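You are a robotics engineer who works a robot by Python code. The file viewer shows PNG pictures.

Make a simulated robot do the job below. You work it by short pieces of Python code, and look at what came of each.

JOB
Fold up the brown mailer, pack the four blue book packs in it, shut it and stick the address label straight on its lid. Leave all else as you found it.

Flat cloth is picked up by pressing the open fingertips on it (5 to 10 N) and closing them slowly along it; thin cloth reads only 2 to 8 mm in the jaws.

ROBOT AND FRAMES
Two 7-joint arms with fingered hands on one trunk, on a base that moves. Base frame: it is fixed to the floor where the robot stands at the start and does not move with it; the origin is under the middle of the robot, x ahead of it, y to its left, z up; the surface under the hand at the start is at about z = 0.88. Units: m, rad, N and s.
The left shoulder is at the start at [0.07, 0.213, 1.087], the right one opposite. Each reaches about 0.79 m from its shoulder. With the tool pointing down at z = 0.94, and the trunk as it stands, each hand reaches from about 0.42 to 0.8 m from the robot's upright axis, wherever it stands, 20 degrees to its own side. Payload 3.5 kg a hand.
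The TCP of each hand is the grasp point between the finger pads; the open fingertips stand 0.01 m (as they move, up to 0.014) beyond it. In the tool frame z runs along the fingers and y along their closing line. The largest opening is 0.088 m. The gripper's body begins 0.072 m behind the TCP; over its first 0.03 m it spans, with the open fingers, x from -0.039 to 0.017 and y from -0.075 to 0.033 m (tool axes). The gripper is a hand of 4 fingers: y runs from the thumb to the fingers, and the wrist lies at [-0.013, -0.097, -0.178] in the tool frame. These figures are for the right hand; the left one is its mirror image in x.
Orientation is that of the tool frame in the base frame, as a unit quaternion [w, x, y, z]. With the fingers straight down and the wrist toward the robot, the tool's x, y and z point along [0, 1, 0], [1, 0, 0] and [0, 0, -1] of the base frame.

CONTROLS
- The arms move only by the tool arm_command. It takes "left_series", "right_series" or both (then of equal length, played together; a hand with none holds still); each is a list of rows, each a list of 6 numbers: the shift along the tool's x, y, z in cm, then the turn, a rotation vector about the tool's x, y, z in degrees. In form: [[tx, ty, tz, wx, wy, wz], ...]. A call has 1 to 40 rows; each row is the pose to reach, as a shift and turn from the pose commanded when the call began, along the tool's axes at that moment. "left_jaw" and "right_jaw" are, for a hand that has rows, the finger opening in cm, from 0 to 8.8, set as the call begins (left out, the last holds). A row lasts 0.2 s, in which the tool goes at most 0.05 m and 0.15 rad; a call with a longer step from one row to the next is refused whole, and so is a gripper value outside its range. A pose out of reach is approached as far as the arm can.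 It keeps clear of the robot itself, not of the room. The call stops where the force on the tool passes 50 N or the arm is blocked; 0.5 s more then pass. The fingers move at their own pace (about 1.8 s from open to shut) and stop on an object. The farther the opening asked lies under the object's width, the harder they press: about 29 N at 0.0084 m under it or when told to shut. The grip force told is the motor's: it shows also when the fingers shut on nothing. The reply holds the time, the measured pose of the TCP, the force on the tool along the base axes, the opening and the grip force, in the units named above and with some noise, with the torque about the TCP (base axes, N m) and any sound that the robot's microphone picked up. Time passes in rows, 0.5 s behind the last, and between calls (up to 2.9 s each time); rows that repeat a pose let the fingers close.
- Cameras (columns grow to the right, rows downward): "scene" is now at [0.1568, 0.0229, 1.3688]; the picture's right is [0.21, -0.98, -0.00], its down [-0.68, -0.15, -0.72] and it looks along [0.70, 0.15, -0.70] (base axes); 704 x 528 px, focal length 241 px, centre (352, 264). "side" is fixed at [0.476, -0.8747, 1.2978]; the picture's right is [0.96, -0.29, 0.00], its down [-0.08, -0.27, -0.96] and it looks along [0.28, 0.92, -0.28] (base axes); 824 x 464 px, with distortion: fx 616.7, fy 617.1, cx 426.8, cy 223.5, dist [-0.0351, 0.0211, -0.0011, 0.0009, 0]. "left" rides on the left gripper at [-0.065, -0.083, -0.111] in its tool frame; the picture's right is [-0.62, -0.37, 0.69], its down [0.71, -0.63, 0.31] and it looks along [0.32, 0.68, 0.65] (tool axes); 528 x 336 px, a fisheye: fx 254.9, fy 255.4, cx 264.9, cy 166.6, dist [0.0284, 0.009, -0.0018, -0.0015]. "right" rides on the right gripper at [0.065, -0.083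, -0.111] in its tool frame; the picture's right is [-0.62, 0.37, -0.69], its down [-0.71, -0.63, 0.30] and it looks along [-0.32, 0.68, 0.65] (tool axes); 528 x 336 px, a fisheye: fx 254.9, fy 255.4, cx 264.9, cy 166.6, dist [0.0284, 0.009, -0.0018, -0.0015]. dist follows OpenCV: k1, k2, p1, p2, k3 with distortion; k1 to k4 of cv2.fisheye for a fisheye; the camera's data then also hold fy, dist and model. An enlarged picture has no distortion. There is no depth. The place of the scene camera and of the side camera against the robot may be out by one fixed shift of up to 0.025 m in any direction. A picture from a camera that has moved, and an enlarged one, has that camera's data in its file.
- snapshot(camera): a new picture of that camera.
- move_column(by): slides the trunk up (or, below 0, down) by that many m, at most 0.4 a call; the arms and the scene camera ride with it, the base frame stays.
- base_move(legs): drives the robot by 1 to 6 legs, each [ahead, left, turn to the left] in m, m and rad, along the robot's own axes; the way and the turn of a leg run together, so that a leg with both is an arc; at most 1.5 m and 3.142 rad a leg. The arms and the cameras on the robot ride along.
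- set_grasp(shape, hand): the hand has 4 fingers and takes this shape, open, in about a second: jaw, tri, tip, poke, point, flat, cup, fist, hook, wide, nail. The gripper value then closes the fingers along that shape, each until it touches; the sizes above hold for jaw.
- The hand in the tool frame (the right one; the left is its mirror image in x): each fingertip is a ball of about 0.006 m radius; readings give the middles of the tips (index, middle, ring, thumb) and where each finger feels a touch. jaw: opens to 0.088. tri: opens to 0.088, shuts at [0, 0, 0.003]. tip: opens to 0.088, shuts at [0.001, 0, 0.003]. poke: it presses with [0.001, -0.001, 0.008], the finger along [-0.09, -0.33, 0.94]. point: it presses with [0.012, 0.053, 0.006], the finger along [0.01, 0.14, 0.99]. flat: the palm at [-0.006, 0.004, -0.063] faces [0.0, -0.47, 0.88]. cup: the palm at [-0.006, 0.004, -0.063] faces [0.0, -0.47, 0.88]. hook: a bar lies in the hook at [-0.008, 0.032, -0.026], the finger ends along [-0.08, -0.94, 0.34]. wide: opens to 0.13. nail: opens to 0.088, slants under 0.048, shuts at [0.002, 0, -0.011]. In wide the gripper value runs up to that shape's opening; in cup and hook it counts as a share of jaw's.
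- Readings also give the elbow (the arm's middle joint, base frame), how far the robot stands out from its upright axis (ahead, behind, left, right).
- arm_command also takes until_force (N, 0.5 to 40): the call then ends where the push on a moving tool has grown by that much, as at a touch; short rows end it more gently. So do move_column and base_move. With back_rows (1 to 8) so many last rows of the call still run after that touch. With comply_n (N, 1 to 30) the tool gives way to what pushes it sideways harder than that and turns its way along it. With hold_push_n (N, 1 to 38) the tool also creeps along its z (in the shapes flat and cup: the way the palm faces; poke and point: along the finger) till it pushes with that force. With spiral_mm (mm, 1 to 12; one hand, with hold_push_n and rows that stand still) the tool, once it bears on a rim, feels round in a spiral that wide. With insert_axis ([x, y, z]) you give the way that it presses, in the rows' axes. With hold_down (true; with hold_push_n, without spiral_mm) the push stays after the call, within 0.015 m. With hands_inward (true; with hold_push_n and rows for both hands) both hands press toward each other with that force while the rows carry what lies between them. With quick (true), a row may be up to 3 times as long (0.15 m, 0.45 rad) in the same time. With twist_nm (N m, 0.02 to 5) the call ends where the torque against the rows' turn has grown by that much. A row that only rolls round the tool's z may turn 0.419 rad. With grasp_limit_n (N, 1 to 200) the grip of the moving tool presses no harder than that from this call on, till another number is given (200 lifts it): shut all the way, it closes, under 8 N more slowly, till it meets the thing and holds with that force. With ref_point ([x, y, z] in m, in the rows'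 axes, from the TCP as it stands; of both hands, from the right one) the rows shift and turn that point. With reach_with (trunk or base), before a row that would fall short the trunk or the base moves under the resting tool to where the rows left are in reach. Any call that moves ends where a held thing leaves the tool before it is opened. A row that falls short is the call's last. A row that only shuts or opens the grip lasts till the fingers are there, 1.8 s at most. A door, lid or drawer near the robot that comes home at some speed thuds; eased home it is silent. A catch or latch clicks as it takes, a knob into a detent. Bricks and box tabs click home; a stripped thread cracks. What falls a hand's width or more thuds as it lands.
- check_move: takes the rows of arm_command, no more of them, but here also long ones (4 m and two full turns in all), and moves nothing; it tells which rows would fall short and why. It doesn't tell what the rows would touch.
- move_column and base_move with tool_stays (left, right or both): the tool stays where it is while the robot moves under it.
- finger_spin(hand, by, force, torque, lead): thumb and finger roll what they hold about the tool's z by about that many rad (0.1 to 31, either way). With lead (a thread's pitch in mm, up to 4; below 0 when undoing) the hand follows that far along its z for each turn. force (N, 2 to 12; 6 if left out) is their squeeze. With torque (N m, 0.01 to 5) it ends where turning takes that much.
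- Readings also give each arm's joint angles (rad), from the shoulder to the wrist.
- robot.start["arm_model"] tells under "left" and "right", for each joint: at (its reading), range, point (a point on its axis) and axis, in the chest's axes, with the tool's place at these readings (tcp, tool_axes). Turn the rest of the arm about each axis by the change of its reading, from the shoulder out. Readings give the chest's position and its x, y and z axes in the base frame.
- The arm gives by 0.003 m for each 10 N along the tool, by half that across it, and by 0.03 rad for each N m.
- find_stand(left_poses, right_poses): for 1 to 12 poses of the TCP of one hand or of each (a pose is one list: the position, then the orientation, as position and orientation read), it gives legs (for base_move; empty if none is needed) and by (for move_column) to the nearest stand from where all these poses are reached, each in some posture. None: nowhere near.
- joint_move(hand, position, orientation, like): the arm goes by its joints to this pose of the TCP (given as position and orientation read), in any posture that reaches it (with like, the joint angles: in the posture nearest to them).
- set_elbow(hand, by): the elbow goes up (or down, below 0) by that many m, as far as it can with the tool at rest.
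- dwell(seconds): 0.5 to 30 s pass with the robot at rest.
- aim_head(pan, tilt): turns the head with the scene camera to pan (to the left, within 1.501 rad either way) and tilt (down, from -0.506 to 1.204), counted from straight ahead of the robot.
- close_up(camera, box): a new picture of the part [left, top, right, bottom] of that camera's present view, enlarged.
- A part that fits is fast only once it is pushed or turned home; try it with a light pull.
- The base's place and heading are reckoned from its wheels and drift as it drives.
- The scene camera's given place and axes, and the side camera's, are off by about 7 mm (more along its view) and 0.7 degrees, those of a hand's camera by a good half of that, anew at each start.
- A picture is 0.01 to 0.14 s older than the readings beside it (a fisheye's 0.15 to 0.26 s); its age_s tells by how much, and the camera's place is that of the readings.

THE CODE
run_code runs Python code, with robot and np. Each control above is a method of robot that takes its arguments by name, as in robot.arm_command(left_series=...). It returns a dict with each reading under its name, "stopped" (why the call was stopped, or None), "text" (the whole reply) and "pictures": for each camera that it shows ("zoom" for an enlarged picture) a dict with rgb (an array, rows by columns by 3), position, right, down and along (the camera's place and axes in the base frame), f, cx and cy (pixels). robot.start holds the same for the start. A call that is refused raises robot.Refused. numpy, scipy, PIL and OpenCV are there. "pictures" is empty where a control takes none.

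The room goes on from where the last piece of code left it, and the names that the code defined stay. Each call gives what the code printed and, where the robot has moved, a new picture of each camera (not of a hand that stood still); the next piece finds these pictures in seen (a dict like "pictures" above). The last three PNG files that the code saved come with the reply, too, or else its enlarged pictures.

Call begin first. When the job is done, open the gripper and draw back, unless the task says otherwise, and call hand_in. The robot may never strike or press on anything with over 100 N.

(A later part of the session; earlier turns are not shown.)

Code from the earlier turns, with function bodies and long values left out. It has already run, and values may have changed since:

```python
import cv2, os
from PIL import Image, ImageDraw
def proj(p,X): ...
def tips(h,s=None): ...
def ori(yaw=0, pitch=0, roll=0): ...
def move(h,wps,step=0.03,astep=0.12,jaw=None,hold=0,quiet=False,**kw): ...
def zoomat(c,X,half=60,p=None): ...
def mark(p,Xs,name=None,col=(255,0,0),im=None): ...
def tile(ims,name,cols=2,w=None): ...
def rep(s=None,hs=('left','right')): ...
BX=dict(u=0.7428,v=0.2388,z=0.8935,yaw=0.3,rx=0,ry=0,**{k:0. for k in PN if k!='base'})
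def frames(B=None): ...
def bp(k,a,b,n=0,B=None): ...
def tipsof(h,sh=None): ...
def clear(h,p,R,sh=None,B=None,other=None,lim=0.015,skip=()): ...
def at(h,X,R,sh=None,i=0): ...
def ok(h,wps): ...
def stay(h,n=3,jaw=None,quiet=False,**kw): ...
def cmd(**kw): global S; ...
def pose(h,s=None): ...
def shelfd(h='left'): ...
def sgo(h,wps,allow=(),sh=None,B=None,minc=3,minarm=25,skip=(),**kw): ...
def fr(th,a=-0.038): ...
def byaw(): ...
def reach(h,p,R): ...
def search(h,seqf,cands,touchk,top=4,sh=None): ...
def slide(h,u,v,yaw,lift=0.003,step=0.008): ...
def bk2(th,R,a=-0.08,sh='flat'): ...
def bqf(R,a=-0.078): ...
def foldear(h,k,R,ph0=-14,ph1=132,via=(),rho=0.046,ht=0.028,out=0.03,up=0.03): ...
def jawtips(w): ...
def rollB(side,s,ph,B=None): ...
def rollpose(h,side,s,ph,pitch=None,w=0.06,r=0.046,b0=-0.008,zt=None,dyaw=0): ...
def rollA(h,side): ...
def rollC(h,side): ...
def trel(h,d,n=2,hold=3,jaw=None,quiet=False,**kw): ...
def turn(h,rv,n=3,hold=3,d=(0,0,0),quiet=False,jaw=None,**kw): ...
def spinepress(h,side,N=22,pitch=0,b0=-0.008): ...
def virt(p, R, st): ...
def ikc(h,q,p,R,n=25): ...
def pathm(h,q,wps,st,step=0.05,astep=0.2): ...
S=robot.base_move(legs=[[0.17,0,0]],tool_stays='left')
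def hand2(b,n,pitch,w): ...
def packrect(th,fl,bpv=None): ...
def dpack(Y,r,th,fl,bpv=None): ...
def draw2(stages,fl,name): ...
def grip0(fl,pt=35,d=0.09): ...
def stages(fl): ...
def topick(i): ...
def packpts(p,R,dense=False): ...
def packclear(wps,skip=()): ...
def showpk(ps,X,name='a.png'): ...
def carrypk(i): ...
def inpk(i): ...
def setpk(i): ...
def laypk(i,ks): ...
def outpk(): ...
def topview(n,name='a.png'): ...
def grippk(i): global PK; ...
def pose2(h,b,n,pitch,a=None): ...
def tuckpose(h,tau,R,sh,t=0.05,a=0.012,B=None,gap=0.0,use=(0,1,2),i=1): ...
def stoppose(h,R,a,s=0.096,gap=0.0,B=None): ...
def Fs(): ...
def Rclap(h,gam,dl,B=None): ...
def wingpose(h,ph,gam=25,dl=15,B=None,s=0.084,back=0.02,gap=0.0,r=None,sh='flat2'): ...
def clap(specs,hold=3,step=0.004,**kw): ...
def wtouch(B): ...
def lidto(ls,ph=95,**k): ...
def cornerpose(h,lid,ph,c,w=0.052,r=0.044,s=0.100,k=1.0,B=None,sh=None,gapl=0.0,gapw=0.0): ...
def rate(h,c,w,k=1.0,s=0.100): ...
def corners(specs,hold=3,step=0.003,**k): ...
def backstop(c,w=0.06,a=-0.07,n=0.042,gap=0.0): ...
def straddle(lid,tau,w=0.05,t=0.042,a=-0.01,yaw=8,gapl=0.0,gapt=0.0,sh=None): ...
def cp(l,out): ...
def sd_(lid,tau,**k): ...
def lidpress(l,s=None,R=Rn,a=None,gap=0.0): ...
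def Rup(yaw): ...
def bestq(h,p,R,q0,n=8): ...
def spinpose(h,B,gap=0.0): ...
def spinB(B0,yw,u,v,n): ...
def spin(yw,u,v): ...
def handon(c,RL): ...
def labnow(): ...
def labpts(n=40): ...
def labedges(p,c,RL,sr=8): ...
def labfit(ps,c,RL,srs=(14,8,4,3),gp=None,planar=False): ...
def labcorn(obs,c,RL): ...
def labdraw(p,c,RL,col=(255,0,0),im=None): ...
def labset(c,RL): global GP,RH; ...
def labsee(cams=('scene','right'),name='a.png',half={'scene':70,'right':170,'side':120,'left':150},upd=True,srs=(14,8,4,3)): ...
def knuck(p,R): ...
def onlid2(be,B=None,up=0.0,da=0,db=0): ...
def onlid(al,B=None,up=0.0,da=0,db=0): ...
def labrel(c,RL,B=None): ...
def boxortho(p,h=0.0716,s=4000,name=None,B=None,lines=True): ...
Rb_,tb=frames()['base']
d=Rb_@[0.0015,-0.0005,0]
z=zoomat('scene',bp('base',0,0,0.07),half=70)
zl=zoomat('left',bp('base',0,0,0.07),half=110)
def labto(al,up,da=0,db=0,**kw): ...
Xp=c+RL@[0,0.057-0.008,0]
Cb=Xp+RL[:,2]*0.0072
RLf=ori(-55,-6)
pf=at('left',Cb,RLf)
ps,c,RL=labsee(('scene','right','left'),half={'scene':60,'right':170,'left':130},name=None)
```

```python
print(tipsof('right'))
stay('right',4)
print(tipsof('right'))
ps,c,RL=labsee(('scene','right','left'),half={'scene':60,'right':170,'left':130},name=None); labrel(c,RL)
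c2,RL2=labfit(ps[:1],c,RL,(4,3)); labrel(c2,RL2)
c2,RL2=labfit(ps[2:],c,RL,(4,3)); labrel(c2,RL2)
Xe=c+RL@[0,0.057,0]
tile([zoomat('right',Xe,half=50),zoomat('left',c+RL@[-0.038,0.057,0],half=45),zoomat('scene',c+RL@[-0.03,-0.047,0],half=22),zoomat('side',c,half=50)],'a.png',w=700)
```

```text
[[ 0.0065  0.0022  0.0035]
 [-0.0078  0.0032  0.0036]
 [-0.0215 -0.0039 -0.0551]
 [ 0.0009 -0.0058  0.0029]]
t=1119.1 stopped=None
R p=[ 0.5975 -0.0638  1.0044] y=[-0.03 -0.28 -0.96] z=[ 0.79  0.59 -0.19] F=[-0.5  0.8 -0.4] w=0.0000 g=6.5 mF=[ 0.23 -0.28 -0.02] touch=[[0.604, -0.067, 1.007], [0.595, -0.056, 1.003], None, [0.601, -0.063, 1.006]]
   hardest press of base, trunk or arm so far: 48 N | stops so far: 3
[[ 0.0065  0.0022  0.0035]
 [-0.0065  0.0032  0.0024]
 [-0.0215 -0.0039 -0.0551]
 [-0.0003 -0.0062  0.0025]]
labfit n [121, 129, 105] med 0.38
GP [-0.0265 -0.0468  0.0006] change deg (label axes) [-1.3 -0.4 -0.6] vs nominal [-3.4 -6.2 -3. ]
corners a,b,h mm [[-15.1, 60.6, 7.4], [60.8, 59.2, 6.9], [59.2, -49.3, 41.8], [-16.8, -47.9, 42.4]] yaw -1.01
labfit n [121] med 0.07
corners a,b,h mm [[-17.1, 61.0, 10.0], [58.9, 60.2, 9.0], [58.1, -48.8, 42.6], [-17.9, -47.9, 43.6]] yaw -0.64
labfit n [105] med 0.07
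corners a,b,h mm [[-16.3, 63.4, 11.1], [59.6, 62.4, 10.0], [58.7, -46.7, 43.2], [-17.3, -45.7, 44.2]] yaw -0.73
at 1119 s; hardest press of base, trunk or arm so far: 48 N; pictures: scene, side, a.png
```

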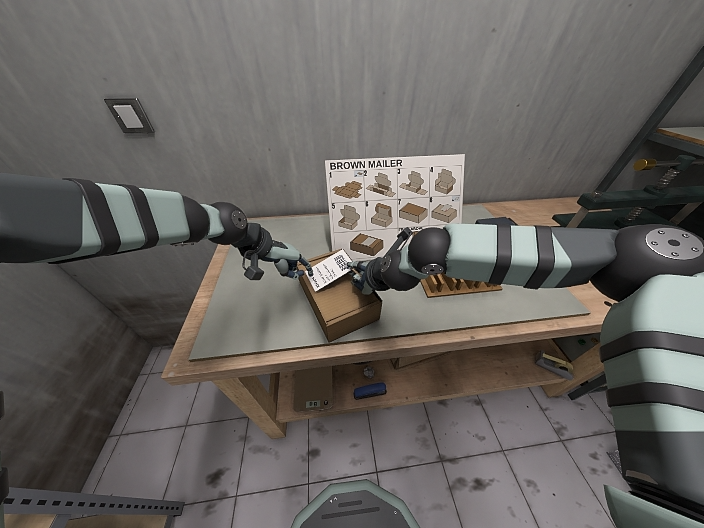

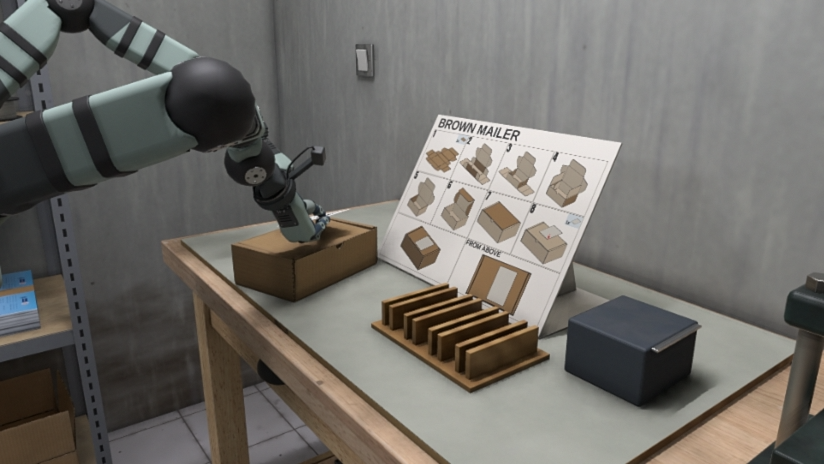

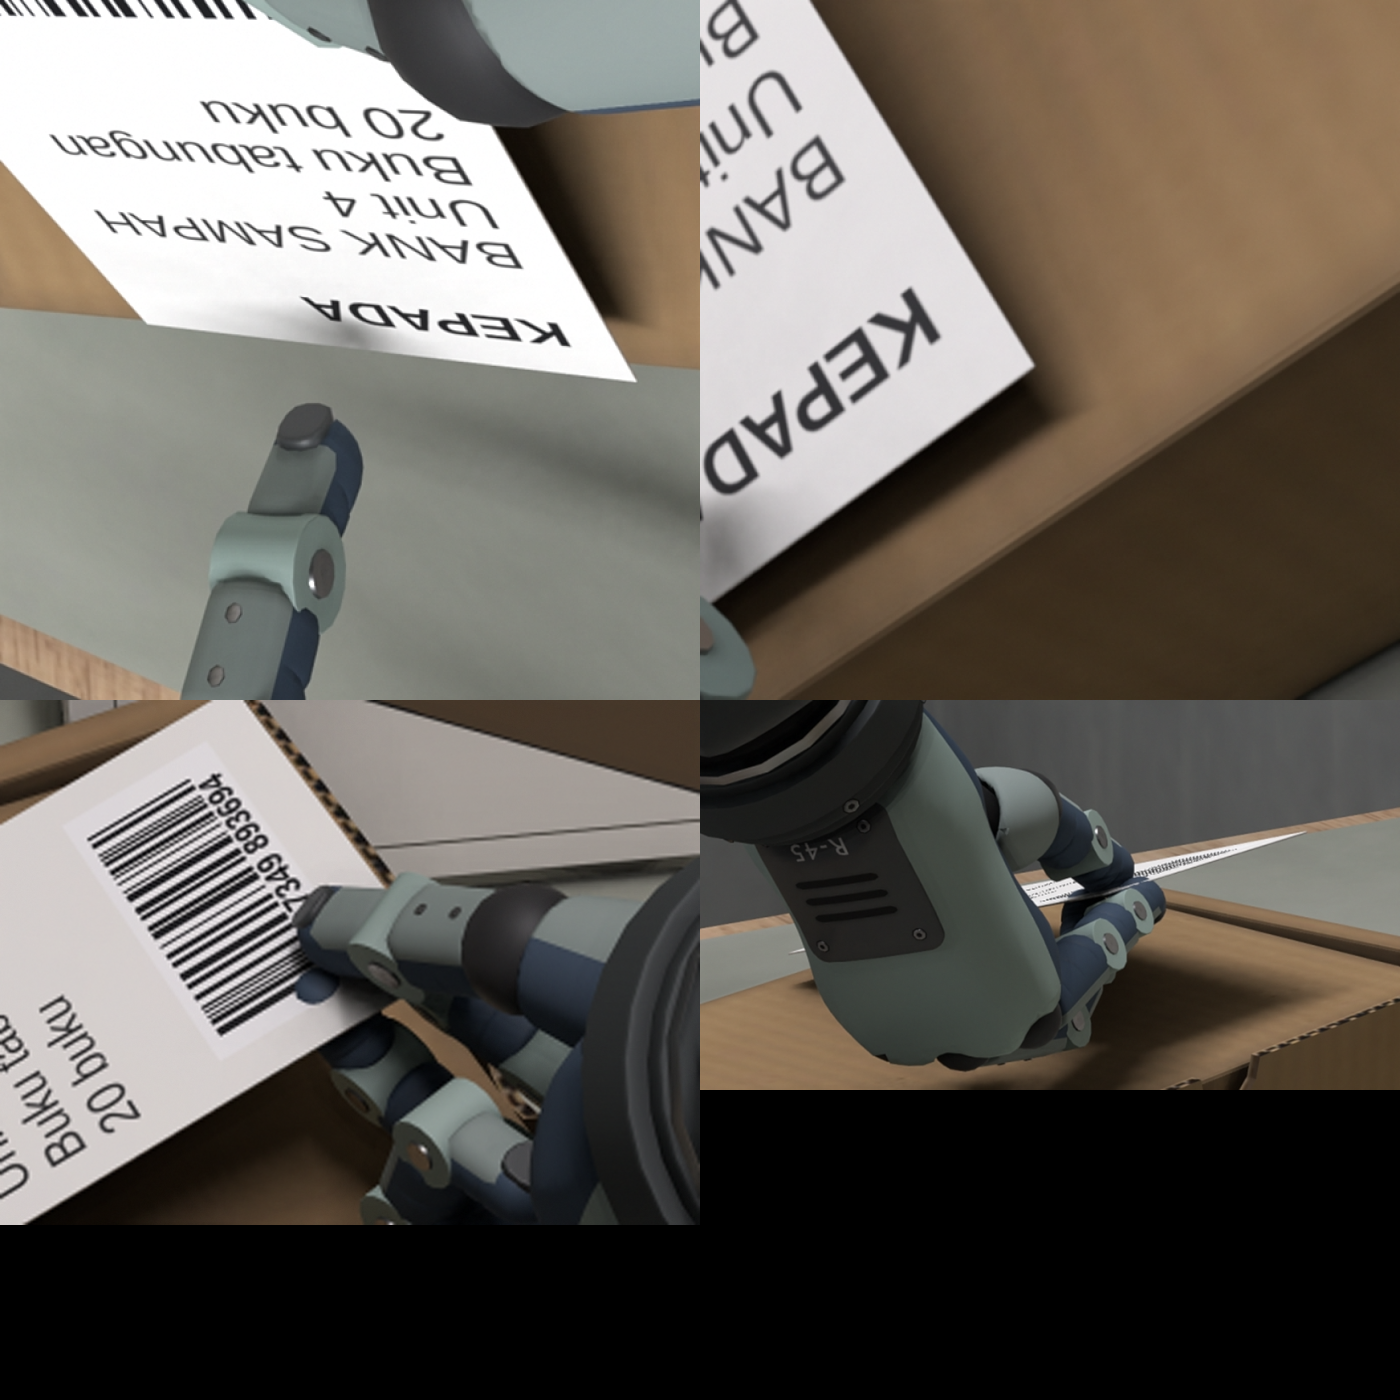

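```python
HF={'scene':60,'right':170,'left':130}
c,RL=labfit([ps[0],ps[2]],c2,RL2,(8,4,3)); labrel(c,RL); labset(c,RL)
p,R=handon(*onlid(20,up=0.002)); Rb_,tb=frames()['base']; print(knuck(p,R))
labto(20,0.002)
ps,c,RL=labsee(('scene','left'),half=HF,name=None); labrel(c,RL)
tile([zoomat('right',c+RL@[0,0.057,0],half=50),zoomat('left',c+RL@[-0.038,0.057,0],half=45)]+[labdraw(x,c,RL) for x in ps],'a.png',w=700)
```

```text
labfit n [121, 105] med 0.29
corners a,b,h mm [[-15.0, 60.6, 7.2], [61.0, 59.2, 6.8], [59.2, -49.2, 42.1], [-16.8, -47.8, 42.5]] yaw -1.06
GP [-0.0264 -0.0469  0.0004] change deg (label axes) [-0.2 -0.1 -0.1] vs nominal [-3.6 -6.3 -3.1]
[('f1', [-0.041, -0.048], np.float64(6.4)), ('f2', [-0.046, -0.041], np.float64(6.8)), ('f2', [-0.059, -0.041], np.float64(7.4))]
t=1120.0 stopped=None
R p=[ 0.5965 -0.0646  1.0017] y=[-0.   -0.31 -0.95] z=[ 0.78  0.59 -0.19] F=[0.1 0.1 0.4] w=0.0000 g=6.7 mF=[-0.04 -0.37  0.18] touch=[[0.603, -0.067, 1.004], [0.594, -0.057, 1.0], None, [0.599, -0.063, 1.004]]
   hardest press of base, trunk or arm so far: 48 N | stops so far: 3
labfit n [122, 102] med 0.25
GP [-0.0265 -0.0467 -0.0008] change deg (label axes) [-0.1  0.1  0. ] vs nominal [-3.7 -6.2 -3.1]
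corners a,b,h mm [[-17.4, 58.9, 1.6], [58.6, 58.7, 1.8], [58.1, -48.2, 41.4], [-17.9, -48.0, 41.2]] yaw -0.19
at 1120 s; hardest press of base, trunk or arm so far: 48 N; pictures: scene, right, side, a.png
```

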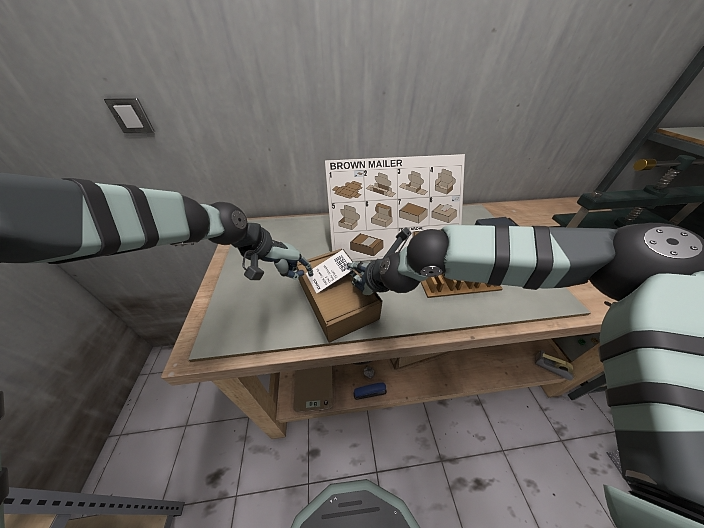

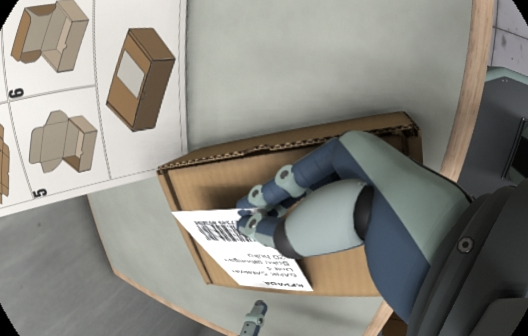

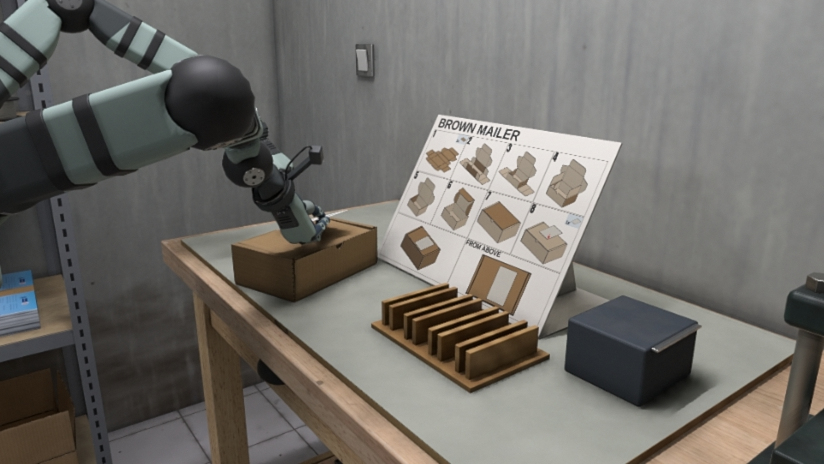

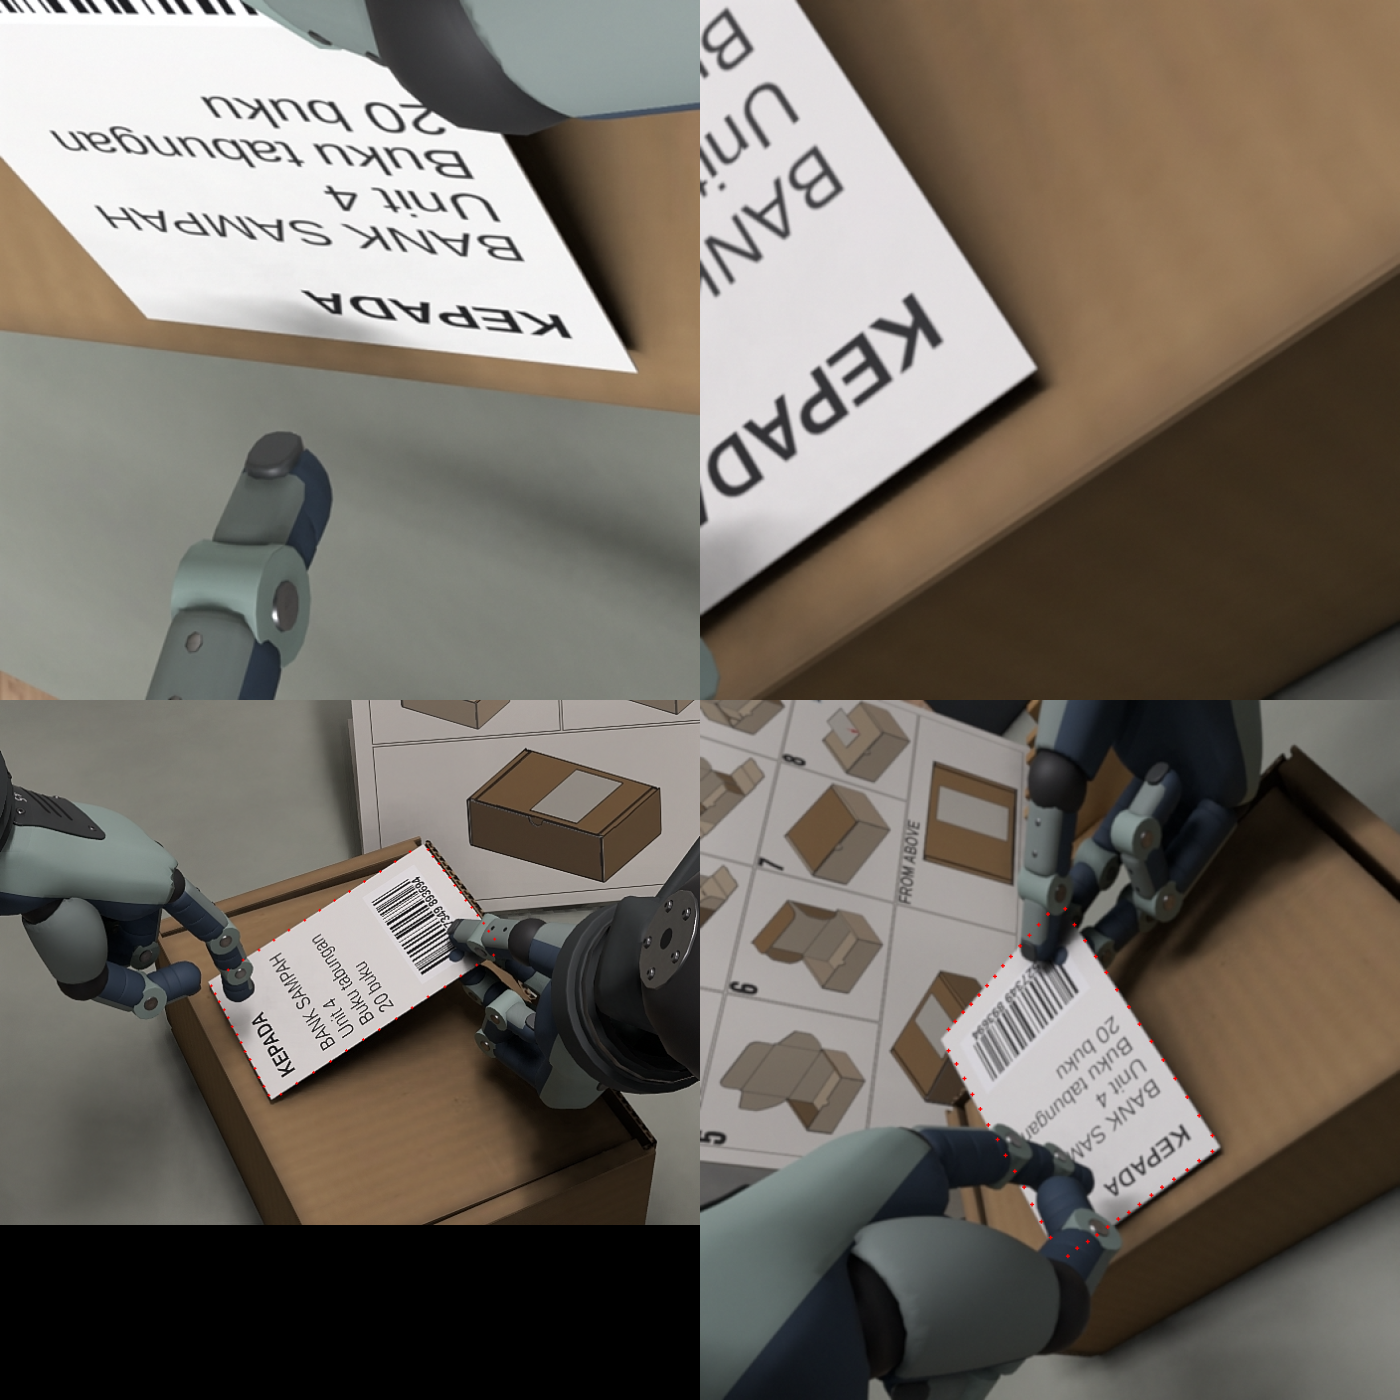

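```python
trel('right',[0,0,-0.0025],n=2,hold=2)
c,RL=labnow(); Xp=c+RL@[0,0.057-0.009,0]; Cb=Xp+RL[:,2]*0.0065; pf=at('left',Cb,RLf)
move('left',[(pf+[0,0,0.005],RLf)],step=0.006,hold=3)
ps,c,RL=labsee(('scene','left'),half=HF,name=None); labrel(c,RL)
T0=tips('left')[0]; print('tip rel label',(T0-c)@RL)
zs=[zoomat('right',T0,half=50),zoomat('left',c+RL@[-0.02,0.057,0],half=55),zoomat('scene',T0,half=22)]
tile([mark(x,[T0]) for x in zs],'a.png',w=700)
```

```text
t=1120.9 stopped=None
R p=[ 0.5964 -0.0646  0.9998] y=[-0.   -0.31 -0.95] z=[ 0.78  0.59 -0.19] F=[0.1 0.1 0.1] w=0.0000 g=7.5 mF=[-0.02  0.21  0.09] touch=[[0.604, -0.068, 1.003], [0.595, -0.057, 0.998], None, [0.6, -0.063, 1.001]]
   hardest press of base, trunk or arm so far: 48 N | stops so far: 3
t=1122.2 stopped=None
L p=[0.5731 0.0797 0.985 ] y=[ 0.57 -0.81 -0.11] z=[-0.06  0.09 -0.99] F=[ 0.2 -0.3 -1.6] w=0.0807 g=0.1 mF=[-0.08 -0.16  0.26]
   hardest press of base, trunk or arm so far: 48 N | stops so far: 3
labfit n [115, 91] med 0.6
GP [-0.0243 -0.0462 -0.0003] change deg (label axes) [3.3 0.5 1.5] vs nominal [-0.5 -5.7 -1.4]
corners a,b,h mm [[-22.5, 59.9, 5.5], [53.5, 61.4, 4.4], [56.1, -47.6, 37.8], [-19.9, -49.1, 38.9]] yaw 1.11
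tip rel label [0.0056 0.0443 0.0058]
at 1122 s; hardest press of base, trunk or arm so far: 48 N; pictures: scene, left, side, a.png
```

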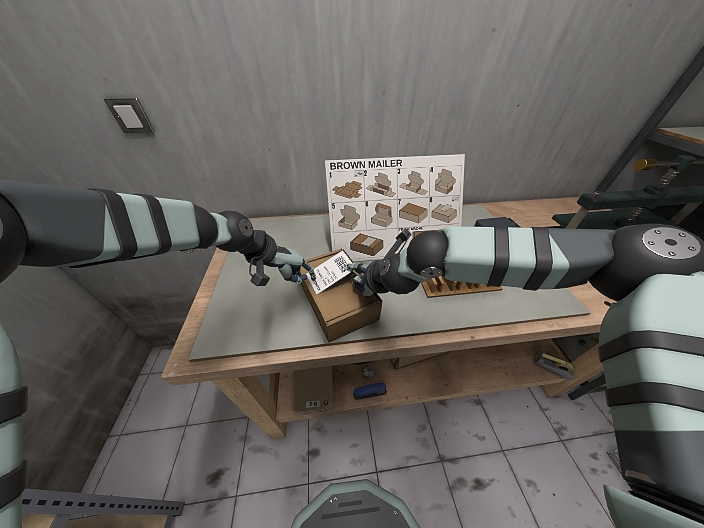

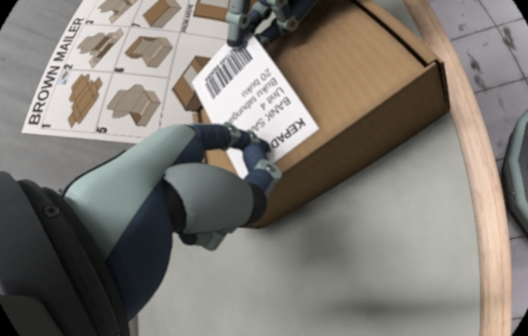

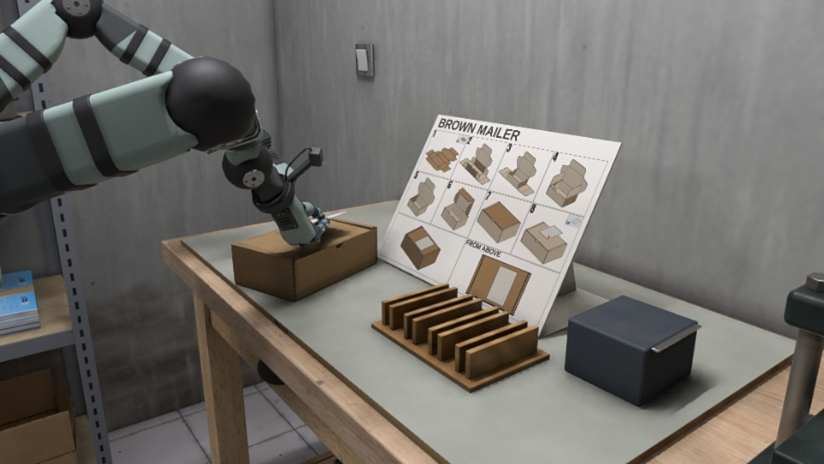

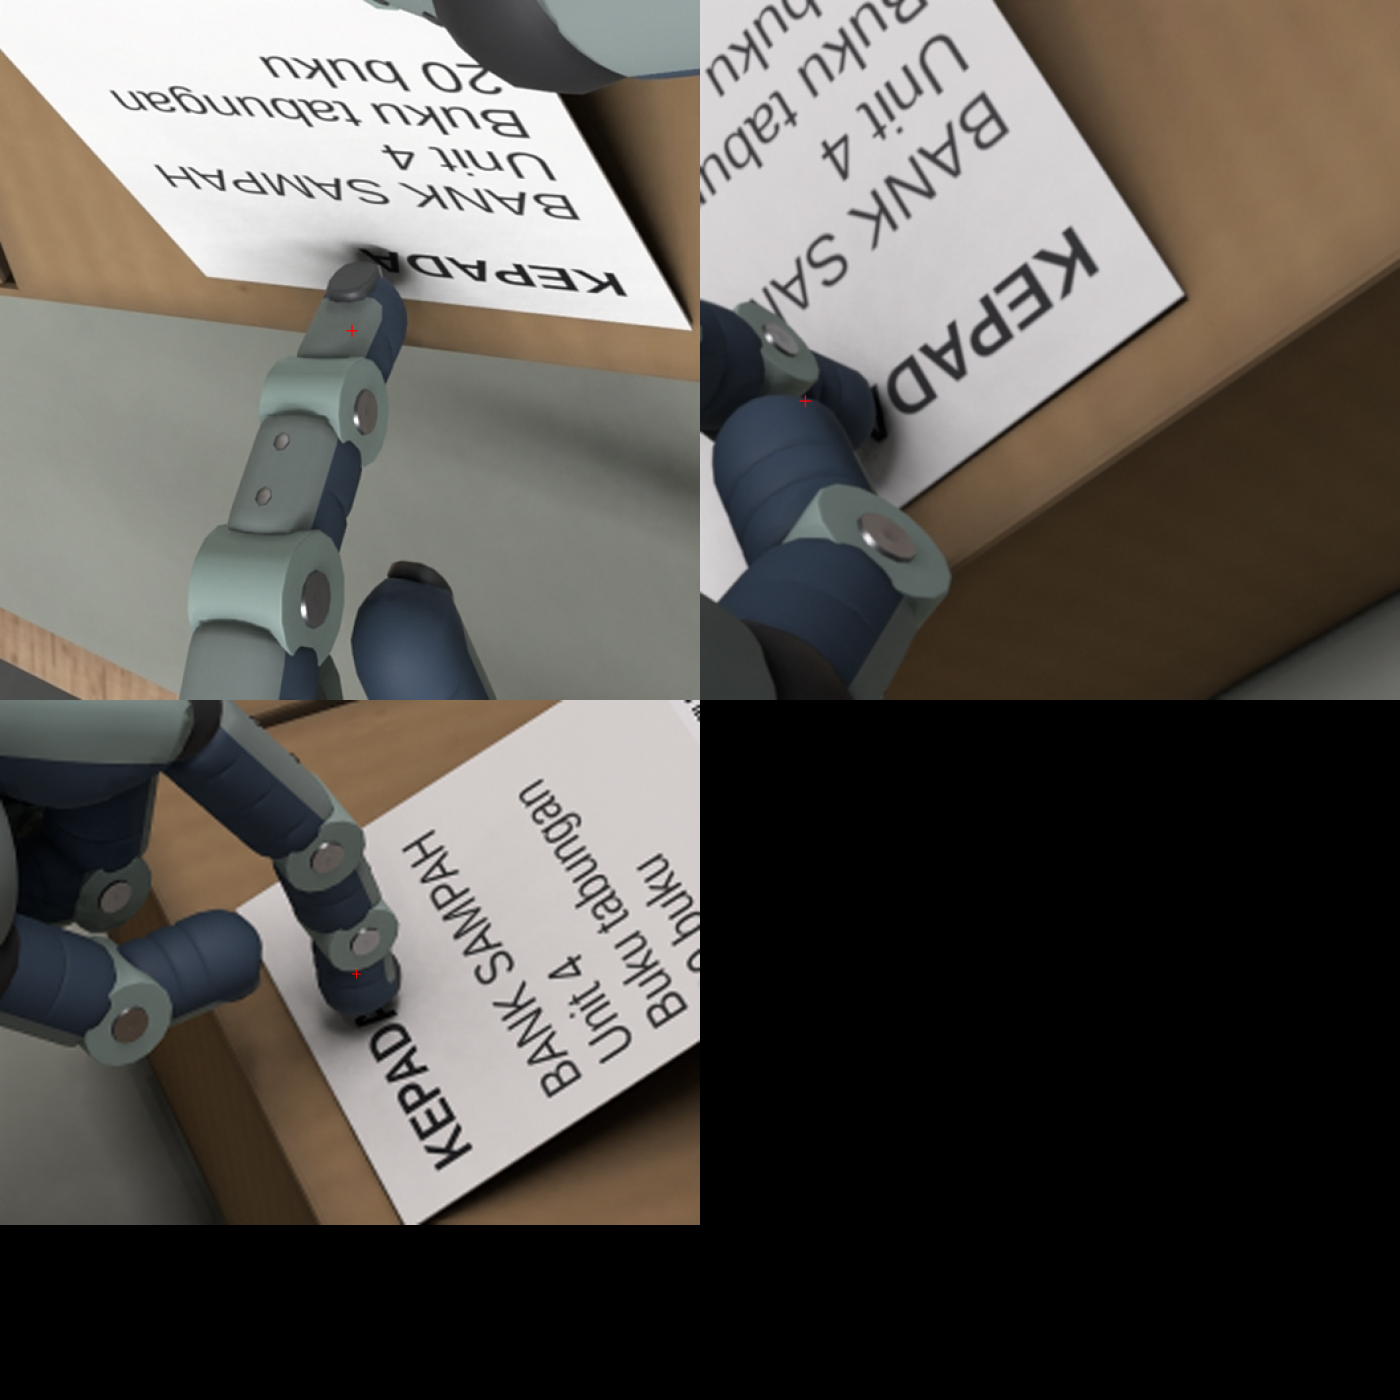

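```python
Rb_,tb=frames()['base']
trel('left',Rb_@[-0.001,0.0045,-0.001],n=2,hold=4)
z=zoomat('scene',bp('base',0,0,0.07),half=62); zl=zoomat('left',bp('base',-0.01,0.03,0.07),half=110)
c,RL=labfit([z],*labnow(),(14,8,4,3)); labrel(c,RL)
tile([boxortho(z),boxortho(zl)],'b.png',w=800)
```

```text
t=1123.5 stopped=None
L p=[0.5701 0.0832 0.9821] y=[ 0.57 -0.81 -0.11] z=[-0.06  0.09 -0.99] F=[ 0.   0.1 -0.9] w=0.0807 g=0.0 mF=[ 0.09  0.02 -0.14]
   hardest press of base, trunk or arm so far: 48 N | stops so far: 3
labfit n [119] med 0.06
corners a,b,h mm [[-19.6, 59.3, 1.4], [56.4, 59.6, 1.1], [56.9, -47.9, 39.0], [-19.1, -48.2, 39.2]] yaw 0.21
at 1124 s; hardest press of base, trunk or arm so far: 48 N; pictures: scene, left, side, b.png
```

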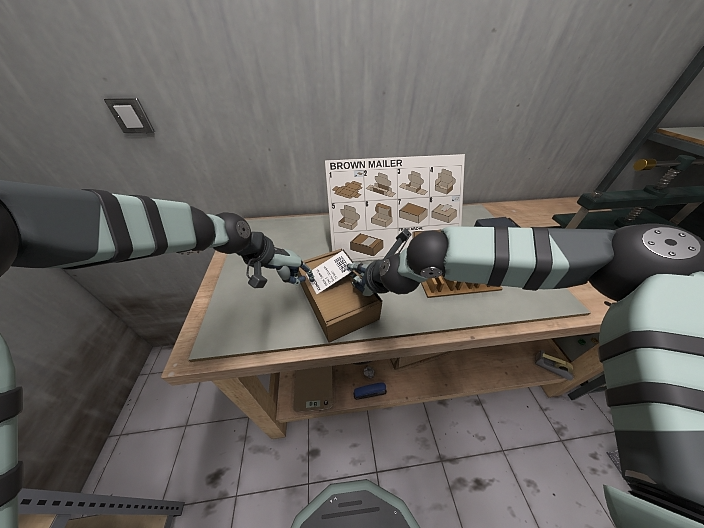

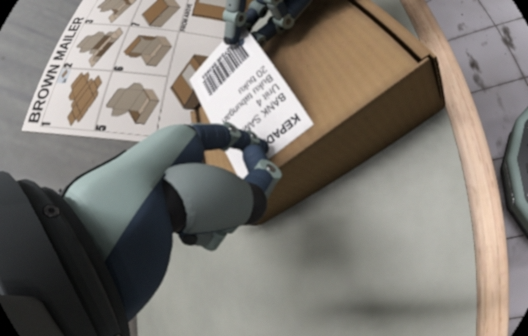

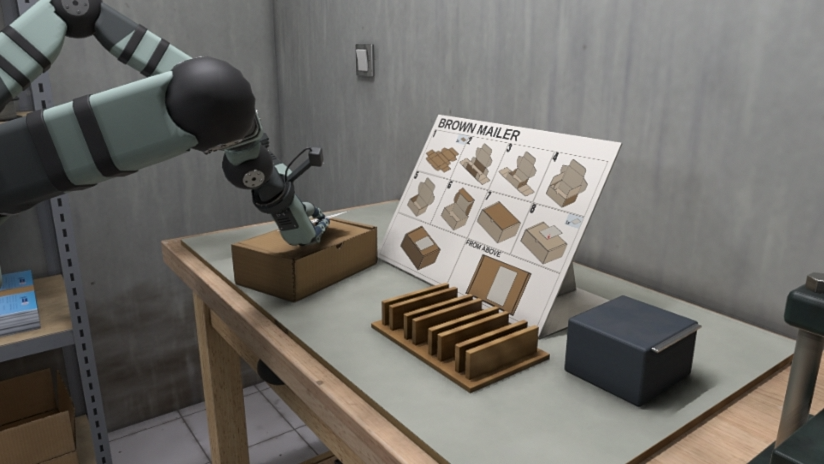

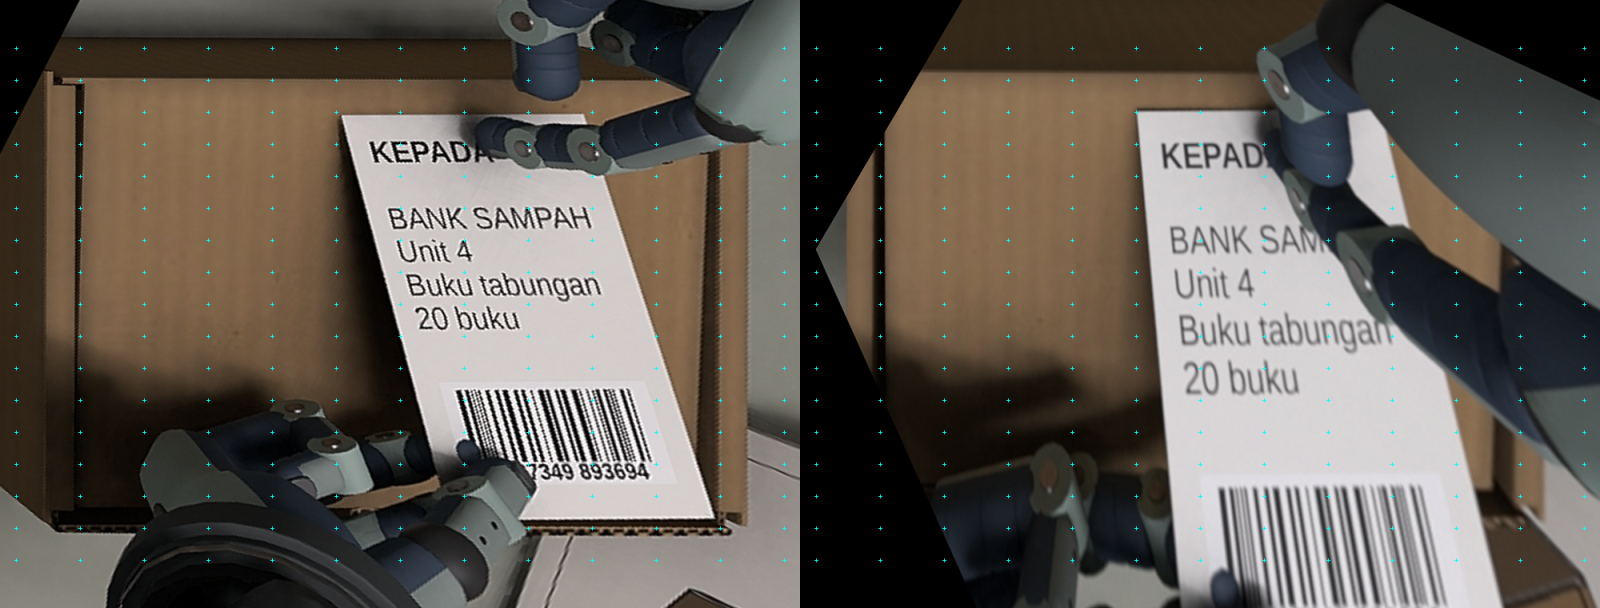

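```python
stay('left',10,hold_push_n=2.5,hold_down=True); print(S['text'][:600])
z=zoomat('scene',bp('base',0,0,0.07),half=62)
c,RL=labfit([z],c,RL,(8,4,3)); labrel(c,RL); T0=tips('left')[0]; print('tip rel label',(T0-c)@RL)
tile([boxortho(z),zoomat('right',T0,half=50)],'b.png',w=700)
```

```text
t=1126.0 stopped=None
L p=[0.5716 0.083  0.9794] y=[ 0.57 -0.81 -0.1 ] z=[-0.06  0.08 -0.99] F=[-0.8  0.8  1.9] w=0.0000 g=0.1 mF=[-0.05  0.51  1.91] touch=[[0.591, 0.028, 0.968], None, None, None]
   left_still pressing with: 2.5 | hardest press of base, trunk or arm so far: 48 N | stops so far: 3
t: 1126.0
left_position: [0.5042, 0.2757, 0.9794]
left_orientation: [-0.045, 0.881, 0.47, -0.025]
left_wrist_force: [-1.0, 0.5, 1.9]
left_mean force: [-0.23, 0.46, 1.91]
left_still pressing with: 2.5
left_wrist_torque: [-0.12, -0.07, 0.01]
left_grip_width: 0.0
left_grip_force: 0.1
left_shape: point
left_fingertips: [[-0.0112, 0.052, 0.0007], [0.0076, -0.0061, -0.0479], [0.0211, -0.0074, -0.0526], [-0.0146, 0.0246, -0.0231]]
left_touch: [[-0.0161, 0.0566, 0.0055], -, -, -]
left_joint angles: [2.396, 0.106, 0.159, 1.597, -0.269, -0.452, -0.757]
left_elbow: [0.2066, 0.3118, 1.34]
right_position: 
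labfit n [114] med 0.06
corners a,b,h mm [[-19.7, 58.8, 0.7], [56.3, 59.2, 1.0], [56.7, -48.1, 39.5], [-19.3, -48.5, 39.2]] yaw 0.3
tip rel label [0.0028 0.0503 0.0055]
at 1126 s; hardest press of base, trunk or arm so far: 48 N; pictures: scene, left, side, b.png
```

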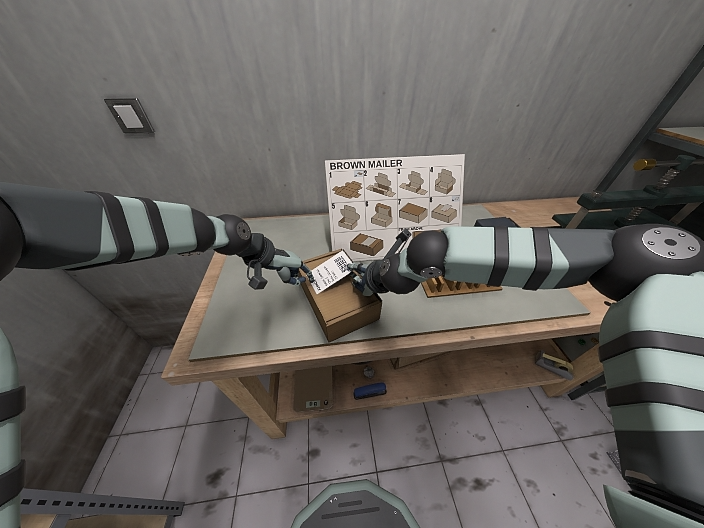

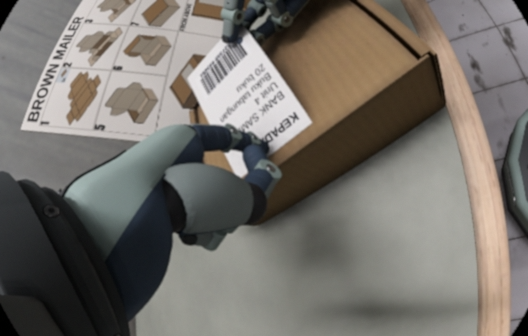

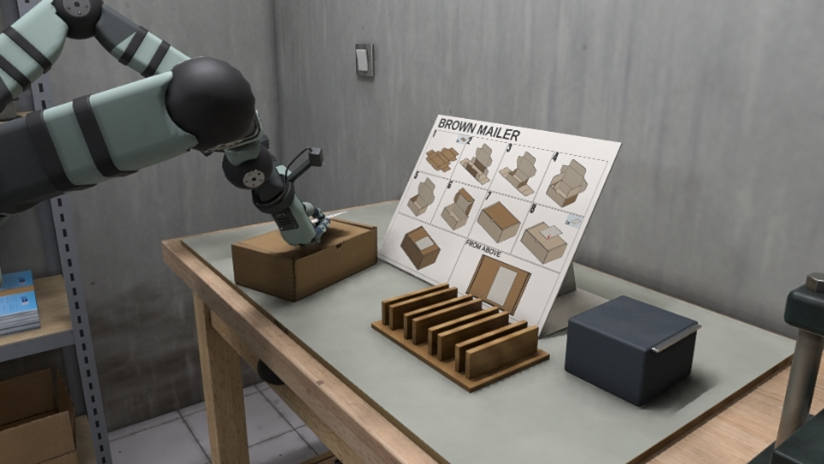

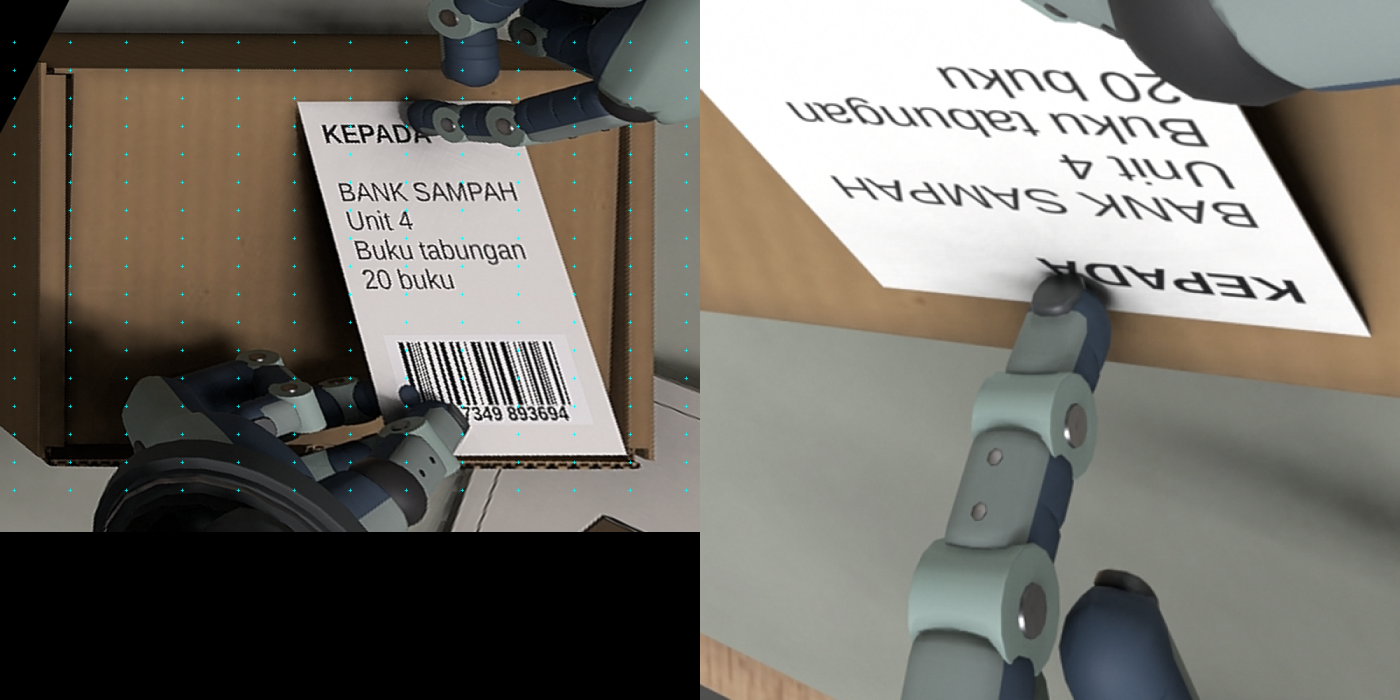

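```python
p,R=pose('right'); v=R.T@np.array([0,0,0.003])*100
cmd(right_series=[[0.]*6,[*(v*0.5),0,0,0],[*v,0,0,0],[*v,0,0,0],[*v,0,0,0]],right_jaw=1.2); rep()
z=zoomat('scene',bp('base',0,0,0.07),half=62)
c,RL=labfit([z],c,RL,(14,8,4,3)); labrel(c,RL); print('tips rel label',(tips('right')-c)@RL); print(knuck(*pose('right')))
tile([boxortho(z),zoomat('side',c,half=50)],'b.png',w=760)
```

```text
t=1128.5 stopped=None
L p=[0.571  0.0823 0.9775] y=[ 0.57 -0.81 -0.1 ] z=[-0.06  0.08 -0.99] F=[ 0.9 -0.   1.5] w=0.0000 g=0.1 mF=[0.26 0.7  1.95] touch=[[0.591, 0.025, 0.968], None, None, None]
R p=[ 0.5975 -0.0639  1.0021] y=[-0.   -0.31 -0.95] z=[ 0.78  0.59 -0.19] F=[ 0.7 -0.2  0. ] w=0.0105 g=0.1 mF=[ 0.14 -0.18 -0.44]
   left_still pressing with: 2.5 | hardest press of base, trunk or arm so far: 48 N | stops so far: 3
labfit n [103] med 0.07
corners a,b,h mm [[-20.0, 55.9, 1.4], [56.0, 57.3, 1.5], [57.9, -51.5, 35.5], [-18.1, -52.9, 35.4]] yaw 1.03
tips rel label [[-0.0229 -0.0501 -0.0077]
 [-0.027  -0.0368 -0.0076]
 [-0.0778 -0.0393  0.0171]
 [-0.0231 -0.0442  0.0176]]
[('f1', [-0.041, -0.05], np.float64(-0.4)), ('f2', [-0.045, -0.038], np.float64(1.5)), ('f0', [-0.036, -0.065], np.float64(3.5))]
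at 1129 s; hardest press of base, trunk or arm so far: 48 N; pictures: scene, right, side, b.png
```

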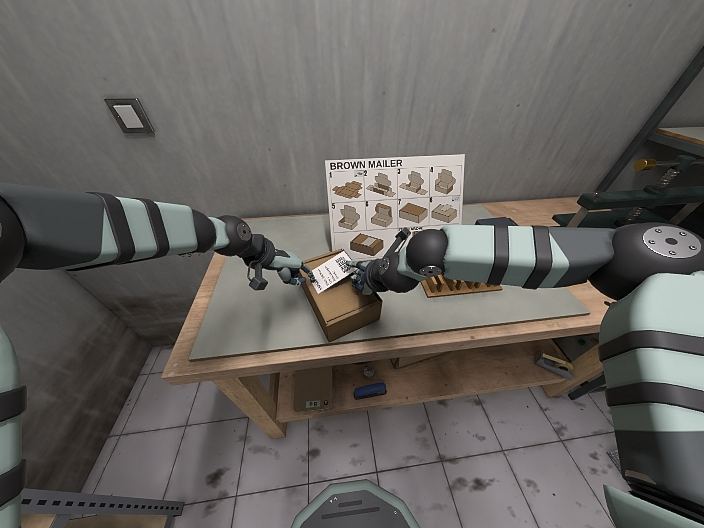

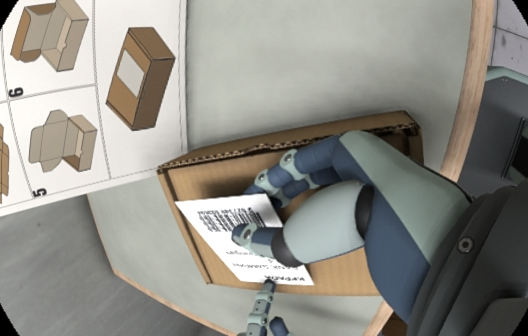

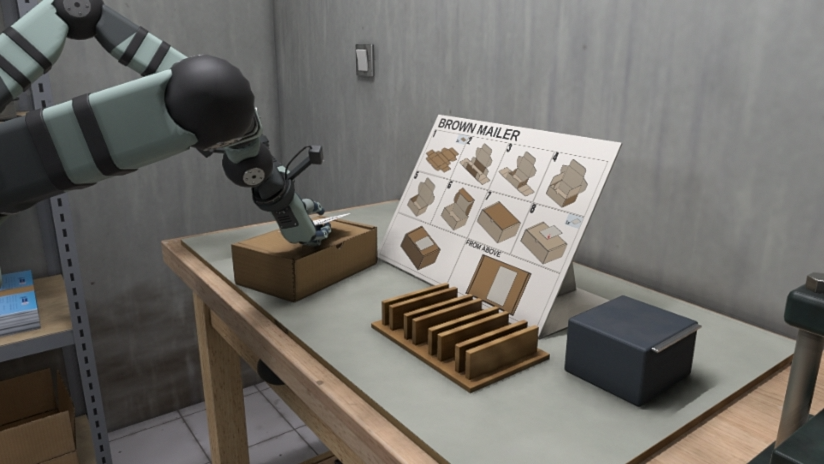

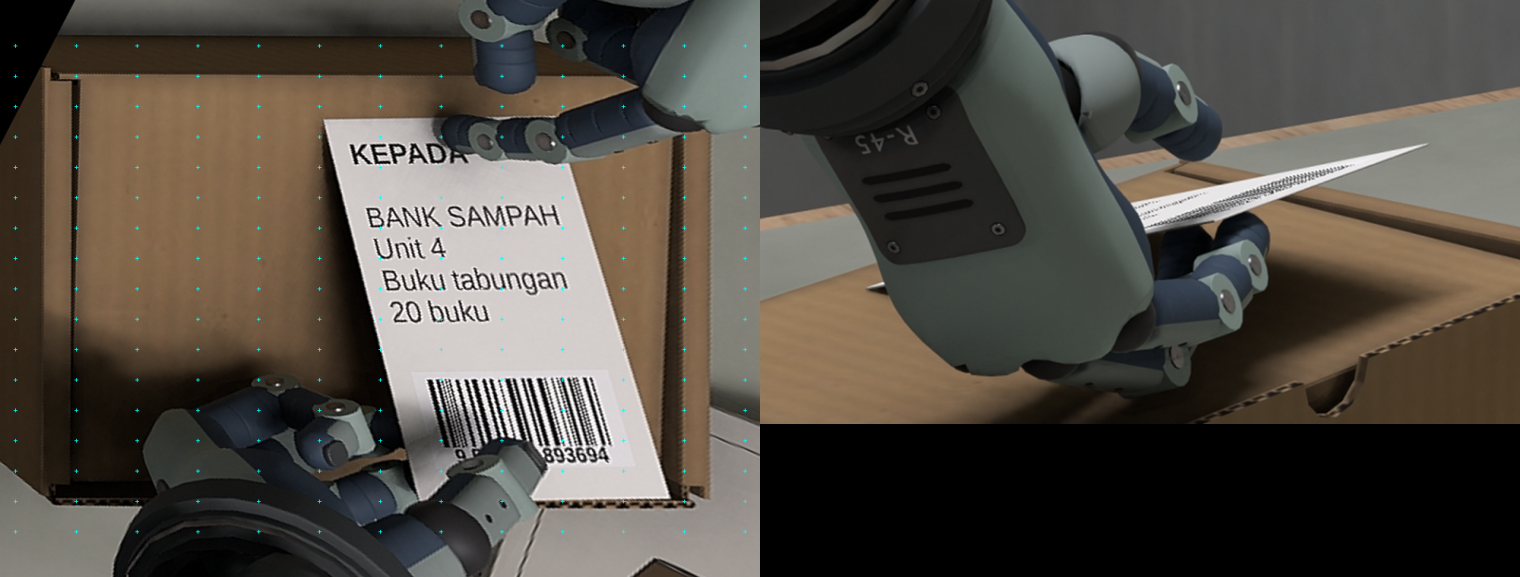

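```python
trel('left',Rb_@[0,0.002,0],n=4,hold=6,hold_push_n=2.5,hold_down=True)
z=zoomat('scene',bp('base',0,0,0.07),half=62)
c,RL=labfit([z],c,RL,(8,4,3)); labrel(c,RL); T0=tips('left')[0]; print('tip rel label',(T0-c)@RL)
tile([boxortho(z),zoomat('right',T0,half=50)],'b.png',w=700)
```

```text
t=1131.0 stopped=None
L p=[0.5702 0.0844 0.9779] y=[ 0.57 -0.81 -0.1 ] z=[-0.06  0.08 -0.99] F=[-1.2  0.   2.2] w=0.0807 g=0.1 mF=[-0.23  0.66  2.42] touch=[[0.59, 0.03, 0.968], None, None, None]
   left_still pressing with: 2.5 | hardest press of base, trunk or arm so far: 48 N | stops so far: 3
labfit n [105] med 0.05
corners a,b,h mm [[-17.8, 53.4, -0.8], [58.2, 55.5, -0.1], [60.8, -52.7, 35.7], [-15.1, -54.8, 35.0]] yaw 1.57
tip rel label [0.0001 0.0553 0.0083]
at 1131 s; hardest press of base, trunk or arm so far: 48 N; pictures: scene, left, side, b.png
```

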